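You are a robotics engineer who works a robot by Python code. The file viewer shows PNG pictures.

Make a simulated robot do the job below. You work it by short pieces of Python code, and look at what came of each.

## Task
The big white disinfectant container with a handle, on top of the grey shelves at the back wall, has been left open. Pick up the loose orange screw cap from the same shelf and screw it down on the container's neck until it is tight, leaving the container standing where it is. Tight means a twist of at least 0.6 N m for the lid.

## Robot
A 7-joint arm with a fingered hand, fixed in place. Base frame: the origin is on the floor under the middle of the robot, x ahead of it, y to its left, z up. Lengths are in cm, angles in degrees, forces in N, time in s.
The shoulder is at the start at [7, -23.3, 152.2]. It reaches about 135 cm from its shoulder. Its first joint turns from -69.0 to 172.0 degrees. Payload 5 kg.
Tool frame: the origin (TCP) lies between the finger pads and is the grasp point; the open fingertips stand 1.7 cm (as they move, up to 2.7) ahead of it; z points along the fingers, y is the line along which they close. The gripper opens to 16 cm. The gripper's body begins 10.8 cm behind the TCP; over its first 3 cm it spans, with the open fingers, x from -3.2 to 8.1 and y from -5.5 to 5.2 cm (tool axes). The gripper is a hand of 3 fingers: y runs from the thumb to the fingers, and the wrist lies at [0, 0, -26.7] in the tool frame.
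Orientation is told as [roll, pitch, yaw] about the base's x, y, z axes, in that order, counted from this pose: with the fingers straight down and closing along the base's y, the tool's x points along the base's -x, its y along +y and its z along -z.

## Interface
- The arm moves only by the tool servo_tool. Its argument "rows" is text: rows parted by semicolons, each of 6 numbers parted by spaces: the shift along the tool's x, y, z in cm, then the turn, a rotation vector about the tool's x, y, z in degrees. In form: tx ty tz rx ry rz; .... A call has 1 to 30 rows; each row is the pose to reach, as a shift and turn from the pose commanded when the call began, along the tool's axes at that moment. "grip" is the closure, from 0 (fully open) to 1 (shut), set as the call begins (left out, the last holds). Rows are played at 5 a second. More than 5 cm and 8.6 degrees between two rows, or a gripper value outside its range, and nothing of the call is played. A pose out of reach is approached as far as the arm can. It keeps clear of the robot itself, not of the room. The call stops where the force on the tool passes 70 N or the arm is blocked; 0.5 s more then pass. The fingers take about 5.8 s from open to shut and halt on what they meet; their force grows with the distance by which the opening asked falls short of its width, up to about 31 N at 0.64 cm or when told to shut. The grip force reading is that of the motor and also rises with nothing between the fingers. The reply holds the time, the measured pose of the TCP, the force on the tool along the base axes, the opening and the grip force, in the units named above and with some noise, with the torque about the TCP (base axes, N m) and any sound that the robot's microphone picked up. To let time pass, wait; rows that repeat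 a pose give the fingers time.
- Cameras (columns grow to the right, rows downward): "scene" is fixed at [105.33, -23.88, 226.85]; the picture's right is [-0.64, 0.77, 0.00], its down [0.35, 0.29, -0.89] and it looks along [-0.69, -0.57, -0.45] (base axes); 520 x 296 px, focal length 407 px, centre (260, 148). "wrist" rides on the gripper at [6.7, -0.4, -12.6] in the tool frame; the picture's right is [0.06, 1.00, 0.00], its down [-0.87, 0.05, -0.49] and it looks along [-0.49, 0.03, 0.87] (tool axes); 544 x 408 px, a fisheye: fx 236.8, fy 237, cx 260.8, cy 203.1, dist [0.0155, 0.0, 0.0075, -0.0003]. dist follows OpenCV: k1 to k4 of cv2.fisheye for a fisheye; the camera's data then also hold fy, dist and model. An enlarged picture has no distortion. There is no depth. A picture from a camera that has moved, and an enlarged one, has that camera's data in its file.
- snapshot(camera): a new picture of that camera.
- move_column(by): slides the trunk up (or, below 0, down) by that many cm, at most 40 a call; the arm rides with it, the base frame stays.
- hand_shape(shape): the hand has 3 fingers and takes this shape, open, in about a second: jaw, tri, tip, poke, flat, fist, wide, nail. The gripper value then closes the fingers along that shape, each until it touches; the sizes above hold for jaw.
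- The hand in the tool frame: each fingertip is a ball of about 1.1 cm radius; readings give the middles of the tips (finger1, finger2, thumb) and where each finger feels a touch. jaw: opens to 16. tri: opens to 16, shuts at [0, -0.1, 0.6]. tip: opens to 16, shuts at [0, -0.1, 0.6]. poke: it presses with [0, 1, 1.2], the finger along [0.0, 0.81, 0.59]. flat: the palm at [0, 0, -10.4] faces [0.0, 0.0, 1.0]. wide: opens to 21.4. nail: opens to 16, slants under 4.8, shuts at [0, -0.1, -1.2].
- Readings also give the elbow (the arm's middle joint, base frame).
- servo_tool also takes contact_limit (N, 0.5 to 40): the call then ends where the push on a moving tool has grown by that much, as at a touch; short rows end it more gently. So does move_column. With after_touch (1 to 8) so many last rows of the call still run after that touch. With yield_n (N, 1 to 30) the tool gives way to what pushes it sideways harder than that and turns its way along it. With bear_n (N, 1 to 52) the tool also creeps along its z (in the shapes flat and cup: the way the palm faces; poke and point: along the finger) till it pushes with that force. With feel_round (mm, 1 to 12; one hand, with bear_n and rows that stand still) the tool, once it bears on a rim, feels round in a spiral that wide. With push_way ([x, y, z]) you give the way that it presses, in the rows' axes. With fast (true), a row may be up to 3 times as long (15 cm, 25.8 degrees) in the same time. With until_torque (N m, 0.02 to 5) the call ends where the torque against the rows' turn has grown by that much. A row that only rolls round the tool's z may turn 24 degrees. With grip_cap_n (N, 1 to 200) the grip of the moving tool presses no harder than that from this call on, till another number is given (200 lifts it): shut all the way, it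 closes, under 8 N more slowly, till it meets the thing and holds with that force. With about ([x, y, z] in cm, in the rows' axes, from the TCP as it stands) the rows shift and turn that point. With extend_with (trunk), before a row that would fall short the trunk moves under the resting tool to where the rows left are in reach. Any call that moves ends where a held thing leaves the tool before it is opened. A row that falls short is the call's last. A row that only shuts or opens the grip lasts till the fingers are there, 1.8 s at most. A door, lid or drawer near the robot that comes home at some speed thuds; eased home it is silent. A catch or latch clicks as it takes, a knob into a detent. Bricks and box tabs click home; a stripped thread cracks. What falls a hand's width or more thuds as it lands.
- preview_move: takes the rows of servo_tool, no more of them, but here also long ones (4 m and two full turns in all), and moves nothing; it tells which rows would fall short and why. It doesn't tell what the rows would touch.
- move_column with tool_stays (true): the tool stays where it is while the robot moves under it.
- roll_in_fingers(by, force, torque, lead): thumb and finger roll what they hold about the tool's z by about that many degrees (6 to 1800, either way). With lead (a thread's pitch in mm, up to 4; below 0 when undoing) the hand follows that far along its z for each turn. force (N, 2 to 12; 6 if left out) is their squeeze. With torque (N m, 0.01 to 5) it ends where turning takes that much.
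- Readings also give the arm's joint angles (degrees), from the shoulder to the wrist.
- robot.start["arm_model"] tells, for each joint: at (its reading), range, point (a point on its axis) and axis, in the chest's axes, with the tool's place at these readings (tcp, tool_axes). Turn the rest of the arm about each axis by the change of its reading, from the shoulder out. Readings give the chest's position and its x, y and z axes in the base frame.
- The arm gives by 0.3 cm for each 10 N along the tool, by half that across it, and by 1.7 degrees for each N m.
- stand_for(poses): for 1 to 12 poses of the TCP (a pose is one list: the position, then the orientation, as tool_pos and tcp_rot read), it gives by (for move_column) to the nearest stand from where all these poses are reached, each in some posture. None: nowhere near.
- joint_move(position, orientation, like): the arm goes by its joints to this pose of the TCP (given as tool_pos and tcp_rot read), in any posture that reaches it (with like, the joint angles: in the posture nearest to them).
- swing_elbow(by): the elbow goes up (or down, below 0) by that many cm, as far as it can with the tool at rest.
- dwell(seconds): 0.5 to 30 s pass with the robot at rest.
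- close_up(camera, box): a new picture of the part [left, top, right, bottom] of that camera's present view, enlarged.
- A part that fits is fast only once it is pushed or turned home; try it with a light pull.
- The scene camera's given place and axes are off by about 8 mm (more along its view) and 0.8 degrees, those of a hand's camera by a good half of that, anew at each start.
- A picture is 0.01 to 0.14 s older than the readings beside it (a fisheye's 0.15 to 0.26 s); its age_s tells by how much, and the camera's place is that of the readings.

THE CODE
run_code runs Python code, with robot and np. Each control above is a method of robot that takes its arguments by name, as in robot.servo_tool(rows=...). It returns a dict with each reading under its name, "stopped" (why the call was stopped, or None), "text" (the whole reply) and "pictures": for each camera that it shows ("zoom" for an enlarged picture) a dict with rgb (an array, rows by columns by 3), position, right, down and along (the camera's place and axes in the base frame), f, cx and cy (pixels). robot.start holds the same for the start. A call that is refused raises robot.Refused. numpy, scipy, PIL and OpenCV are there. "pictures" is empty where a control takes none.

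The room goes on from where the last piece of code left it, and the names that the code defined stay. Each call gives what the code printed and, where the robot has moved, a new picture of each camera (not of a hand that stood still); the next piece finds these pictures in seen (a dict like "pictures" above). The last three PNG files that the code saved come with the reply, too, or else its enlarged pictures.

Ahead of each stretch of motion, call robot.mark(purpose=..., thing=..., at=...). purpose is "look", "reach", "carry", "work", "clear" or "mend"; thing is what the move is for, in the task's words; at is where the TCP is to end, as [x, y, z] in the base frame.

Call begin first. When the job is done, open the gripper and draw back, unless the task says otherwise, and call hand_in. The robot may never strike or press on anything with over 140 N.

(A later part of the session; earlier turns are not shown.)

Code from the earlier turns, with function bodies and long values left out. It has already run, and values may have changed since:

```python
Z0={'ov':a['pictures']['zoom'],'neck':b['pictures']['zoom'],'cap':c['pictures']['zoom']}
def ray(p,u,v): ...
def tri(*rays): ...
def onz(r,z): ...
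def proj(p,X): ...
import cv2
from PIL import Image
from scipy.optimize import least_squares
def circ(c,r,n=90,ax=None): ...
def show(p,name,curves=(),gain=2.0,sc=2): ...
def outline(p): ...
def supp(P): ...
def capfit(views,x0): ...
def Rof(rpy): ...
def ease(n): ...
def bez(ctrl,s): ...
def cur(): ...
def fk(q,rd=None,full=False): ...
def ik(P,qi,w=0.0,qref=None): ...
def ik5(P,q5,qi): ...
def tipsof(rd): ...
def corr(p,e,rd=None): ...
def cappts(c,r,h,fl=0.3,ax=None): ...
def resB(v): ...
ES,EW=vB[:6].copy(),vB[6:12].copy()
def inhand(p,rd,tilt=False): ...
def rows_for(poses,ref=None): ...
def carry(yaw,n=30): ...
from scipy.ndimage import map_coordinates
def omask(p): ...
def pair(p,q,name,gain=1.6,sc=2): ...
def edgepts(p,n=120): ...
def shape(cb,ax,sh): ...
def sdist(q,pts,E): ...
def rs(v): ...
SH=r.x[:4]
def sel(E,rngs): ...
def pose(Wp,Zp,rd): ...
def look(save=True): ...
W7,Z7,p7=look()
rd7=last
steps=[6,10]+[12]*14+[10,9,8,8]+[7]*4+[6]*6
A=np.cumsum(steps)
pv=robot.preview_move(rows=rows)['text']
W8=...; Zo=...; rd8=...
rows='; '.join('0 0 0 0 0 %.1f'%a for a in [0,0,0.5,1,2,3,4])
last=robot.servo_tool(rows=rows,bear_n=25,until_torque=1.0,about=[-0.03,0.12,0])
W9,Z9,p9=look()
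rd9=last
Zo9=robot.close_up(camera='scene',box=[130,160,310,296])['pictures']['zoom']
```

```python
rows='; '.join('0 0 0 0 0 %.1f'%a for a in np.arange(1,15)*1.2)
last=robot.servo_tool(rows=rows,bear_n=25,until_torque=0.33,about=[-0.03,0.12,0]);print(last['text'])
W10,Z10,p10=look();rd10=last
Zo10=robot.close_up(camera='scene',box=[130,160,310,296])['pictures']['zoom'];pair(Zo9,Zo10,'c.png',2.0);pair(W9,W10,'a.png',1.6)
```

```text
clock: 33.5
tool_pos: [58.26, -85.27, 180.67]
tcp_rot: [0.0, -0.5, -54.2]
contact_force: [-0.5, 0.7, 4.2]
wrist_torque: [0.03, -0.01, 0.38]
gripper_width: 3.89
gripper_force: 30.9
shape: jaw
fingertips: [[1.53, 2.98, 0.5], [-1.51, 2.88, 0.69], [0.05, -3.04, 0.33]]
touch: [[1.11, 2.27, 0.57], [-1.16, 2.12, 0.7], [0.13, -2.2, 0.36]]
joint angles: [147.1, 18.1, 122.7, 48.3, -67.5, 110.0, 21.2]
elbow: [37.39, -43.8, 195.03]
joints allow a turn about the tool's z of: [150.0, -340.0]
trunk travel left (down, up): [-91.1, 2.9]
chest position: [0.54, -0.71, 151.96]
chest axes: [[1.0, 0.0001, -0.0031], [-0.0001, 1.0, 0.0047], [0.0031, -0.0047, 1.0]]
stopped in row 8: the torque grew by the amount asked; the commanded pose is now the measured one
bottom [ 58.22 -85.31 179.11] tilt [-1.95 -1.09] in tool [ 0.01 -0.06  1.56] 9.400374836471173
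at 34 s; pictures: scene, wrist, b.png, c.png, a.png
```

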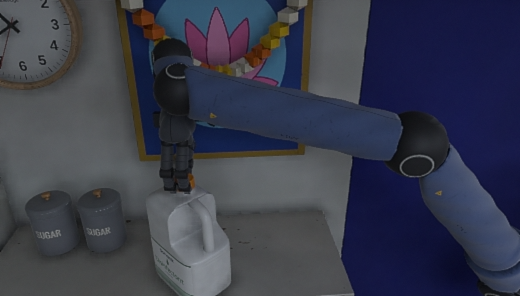

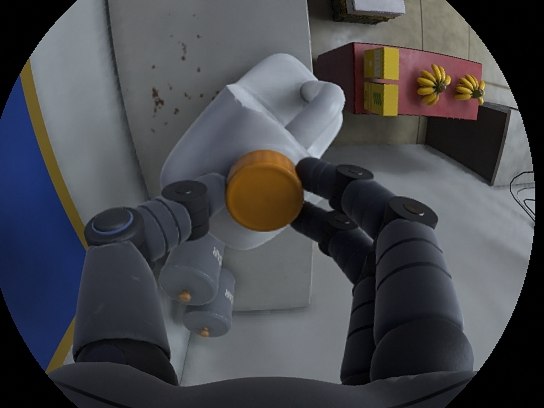

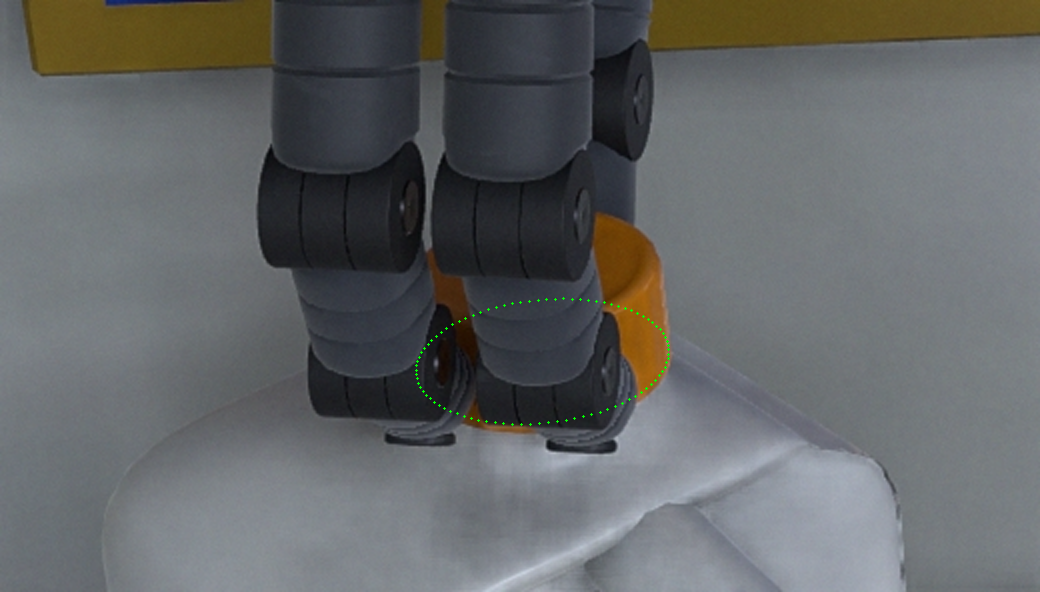

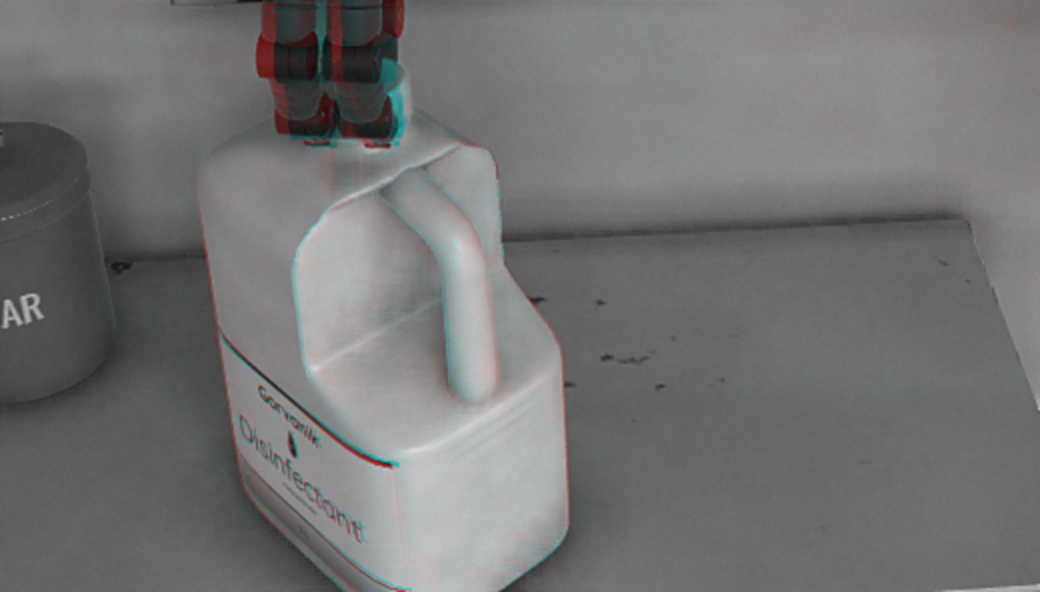

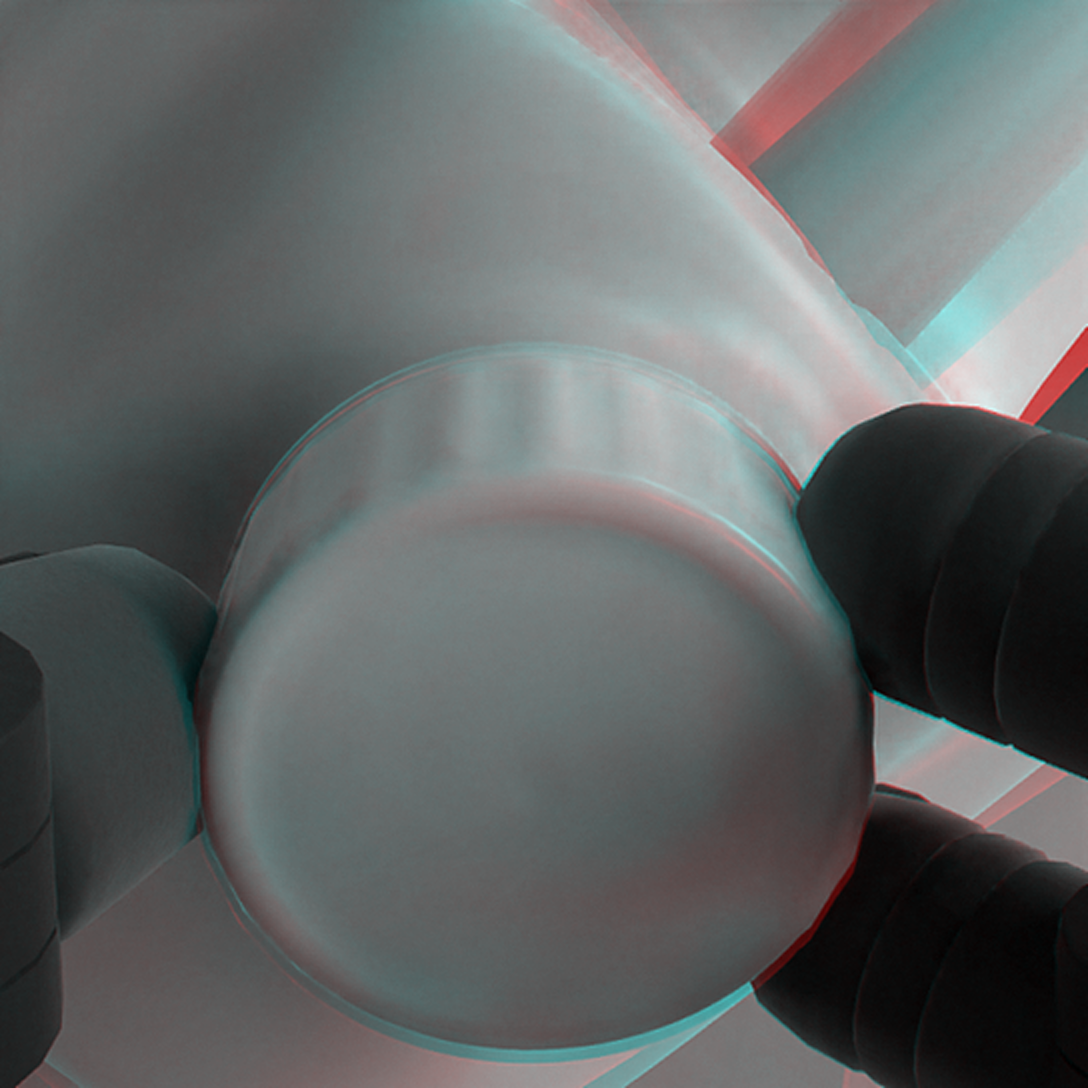

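```python
def polar(W,rd):
    q=corr(W,EW,rd);Rt=Rof(rd['tcp_rot']);p0=np.array(rd['tool_pos'])
    E=sel(edgepts(W),[(0,160),(205,315),(345,360)])
    r=least_squares(lambda v:sdist(q,shape(p0+Rt@v,-Rt[:,2],SH),E),[0,.1,1.7],loss='cauchy')
    c=r.x+[0,0,-SH[2]]
    xs=np.linspace(-2.5,2.5,360);X,Y=np.meshgrid(-xs,xs,indexing='ij')
    P=p0+(np.c_[X.ravel(),Y.ravel(),np.zeros(X.size)]+c)@Rt.T
    uv=proj(q,P);out=[]
    for ch in range(3):
        g=W['rgb'][...,ch].astype(float);g=cv2.GaussianBlur(g,(0,0),1.5)-cv2.GaussianBlur(g,(0,0),7)
        out.append(map_coordinates(g,[uv[:,1]-.5,uv[:,0]-.5],order=1).reshape(X.shape))
    return np.clip(128+np.dstack(out)*22,0,255).astype(np.uint8)
Image.fromarray(np.vstack([np.hstack([polar(W7,rd7),polar(W8,rd8)]),np.hstack([polar(W9,rd9),polar(W10,rd10)])])).resize((1080,1080)).save('a.png')
print(robot.dwell(seconds=1.0)['text'])
```

```text
clock: 34.5
tool_pos: [58.25, -85.27, 180.68]
tcp_rot: [0.1, -0.5, -54.6]
contact_force: [-0.8, 0.0, 4.8]
mean force: [-0.3, 0.89, 4.1]
wrist_torque: [0.05, -0.02, 0.46]
gripper_width: 3.89
gripper_force: 30.8
shape: jaw
fingertips: [[1.53, 2.98, 0.5], [-1.51, 2.88, 0.69], [0.05, -3.04, 0.33]]
touch: [[1.16, 2.29, 0.62], [-1.16, 2.14, 0.65], [0.13, -2.23, 0.35]]
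joint angles: [147.2, 18.1, 122.8, 48.5, -67.8, 109.9, 21.1]
elbow: [36.98, -44.12, 195.13]
trunk travel left (down, up): [-91.1, 2.9]
chest position: [0.59, -0.75, 152.0]
chest axes: [[1.0, 0.0, -0.0034], [0.0, 1.0, 0.0049], [0.0034, -0.0049, 1.0]]
at 35 s; pictures: scene, wrist, a.png
```

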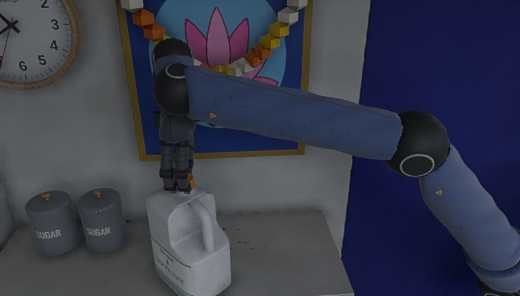

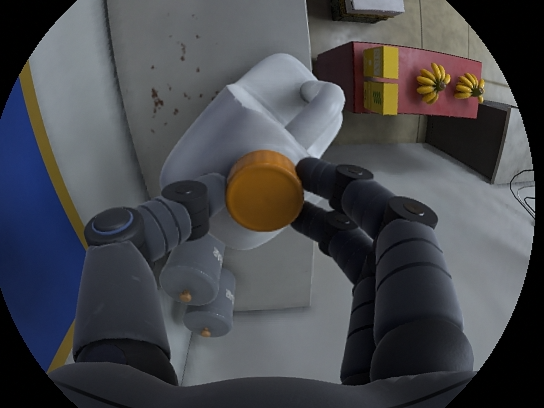

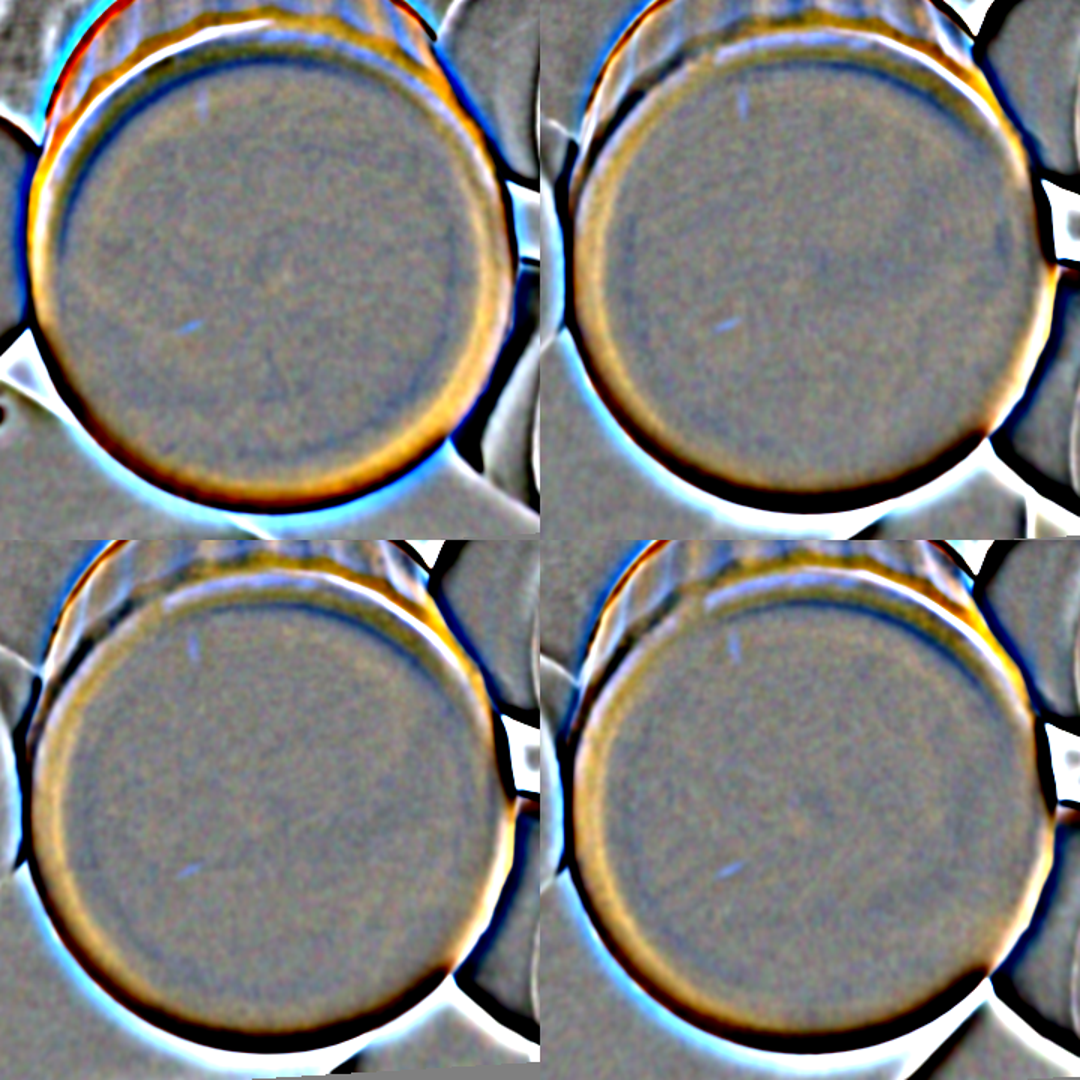

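```python
c0=np.array(cur())
def back(c1,end):
    return [c0,c0,c0+[0,0,0.2,0,0,0]]+[bez([c0+[0,0,0.2,0,0,0],c1,end],s) for s in ease(11)]
opts=[([58.3,-85,191,0,0,-54],[60,-70,194,0,0,-54]),([58.3,-85,191,-3,-3,-54],[60,-70,194,-12,-10,-54]),([58.3,-85,191,0,0,-40],[60,-70,194,0,0,-20])]
for c1,end in opts:
    print(robot.preview_move(rows=rows_for(back(c1,end)))['text'].split('\n')[0])
print(np.array(back(*opts[0]))[:,:3])
```

```text
every row is in reach
every row is in reach
every row is in reach
[[ 58.26 -85.27 180.67]
 [ 58.26 -85.27 180.67]
 [ 58.26 -85.27 180.87]
 [ 58.27 -85.21 181.81]
 [ 58.29 -84.99 183.2 ]
 [ 58.35 -84.48 184.88]
 [ 58.46 -83.56 186.66]
 [ 58.62 -82.18 188.4 ]
 [ 58.83 -80.35 189.98]
 [ 59.08 -78.15 191.32]
 [ 59.35 -75.75 192.39]
 [ 59.62 -73.4  193.18]
 [ 59.84 -71.38 193.7 ]
 [ 60.   -70.   194.  ]]
at 35 s; pictures: scene, wrist
```

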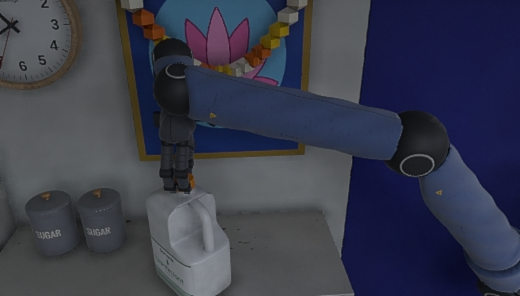

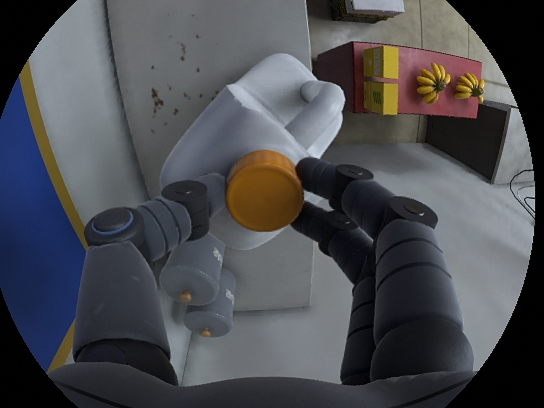

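```python
robot.mark(purpose='clear',thing='orange screw cap',at=[60,-70,194])
last=robot.servo_tool(rows='0 0 0 0 0 0',grip=0.6);print(last['text'])
if last['gripper_width']>5.3:
    c0=np.array(cur())
    path=[bez([c0,[58.3,-85,191,0,0,-54],[60,-70,194,0,0,-54]],s) for s in ease(15)]
    pv=robot.preview_move(rows=rows_for(path))['text'];print(pv)
    if 'would fall short' not in pv:
        last=robot.servo_tool(rows=rows_for(path),grip=0.0);print(last['text'])
Zf=robot.close_up(camera='scene',box=[137,155,227,206])['pictures']['zoom']
Zof=robot.close_up(camera='scene',box=[130,160,310,296])['pictures']['zoom']
show(corr(Zf,ES),'b.png',[circ([58.22,-85.3,179.03],2.38)]);pair(Z0['ov'],Zof,'c.png',2.0)
```

```text
clock: 36.3
tool_pos: [58.18, -85.39, 180.66]
tcp_rot: [0.1, -0.4, -54.6]
contact_force: [1.3, -0.1, 0.1]
mean force: [0.07, 0.19, 0.1]
wrist_torque: [-0.01, 0.02, -0.02]
gripper_width: 6.45
gripper_force: 0.1
shape: jaw
fingertips: [[1.51, 4.32, 0.49], [-1.48, 4.21, 0.57], [0.1, -4.37, 0.5]]
joint angles: [147.2, 18.0, 122.7, 48.7, -67.7, 109.9, 21.1]
elbow: [37.04, -43.55, 194.96]
joints allow a turn about the tool's z of: [150.0, -340.0]
trunk travel left (down, up): [-91.1, 2.9]
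chest position: [0.5, -0.83, 152.05]
chest axes: [[1.0, 0.0, -0.0037], [0.0, 1.0, 0.0053], [0.0037, -0.0053, 1.0]]
every row is in reach
fingertips at the last pose, as now bent (base frame): [[62.7, -66.2, 193.2], [64.3, -68.7, 193.2], [56.5, -72.4, 193.3]]
clock: 40.5
tool_pos: [59.93, -69.67, 193.75]
tcp_rot: [-0.1, -0.4, -54.5]
contact_force: [-0.1, 0.6, -1.3]
wrist_torque: [0.0, 0.01, 0.0]
gripper_width: 16.02
gripper_force: 0.1
shape: jaw
fingertips: [[1.56, 8.99, 0.72], [-1.52, 9.05, 0.7], [-0.03, -9.23, 0.47]]
joint angles: [153.9, 5.2, 123.7, 53.0, -49.0, 115.1, 44.4]
elbow: [33.08, -31.45, 201.28]
joints allow a turn about the tool's z of: [120.0, -310.0]
trunk travel left (down, up): [-91.1, 2.9]
chest position: [0.46, -0.62, 152.03]
chest axes: [[1.0, 0.0001, -0.0035], [-0.0001, 1.0, 0.0041], [0.0035, -0.0041, 1.0]]
at 40 s; pictures: scene, wrist, b.png, c.png
```

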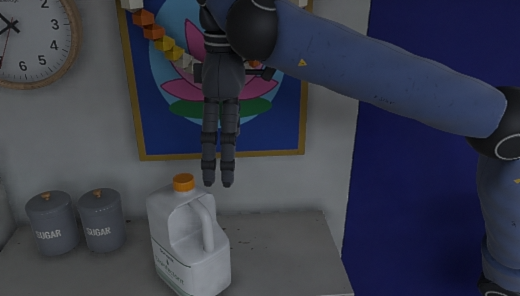

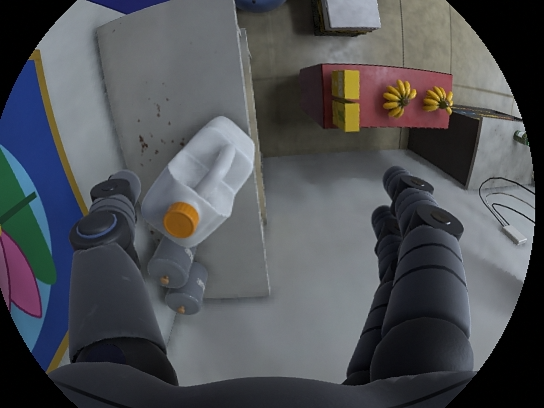

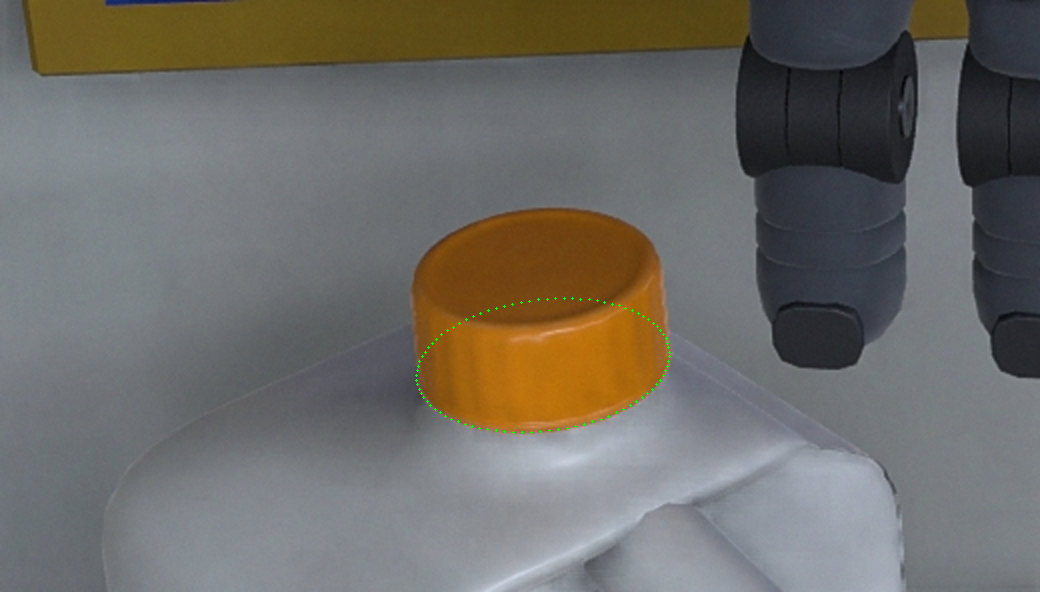

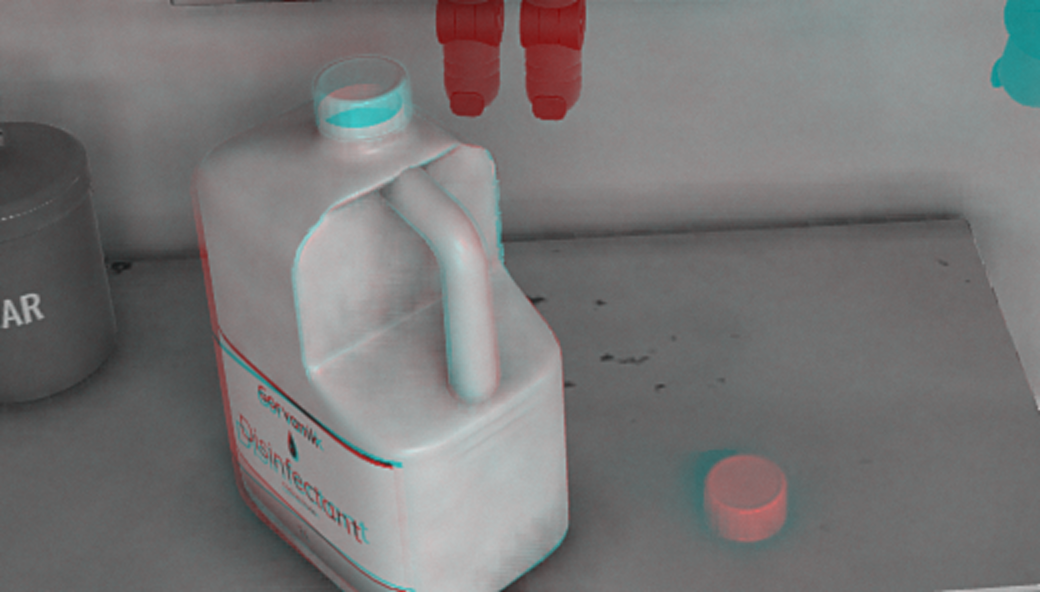

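Request:
hand_in()

```text
Handed in.
```

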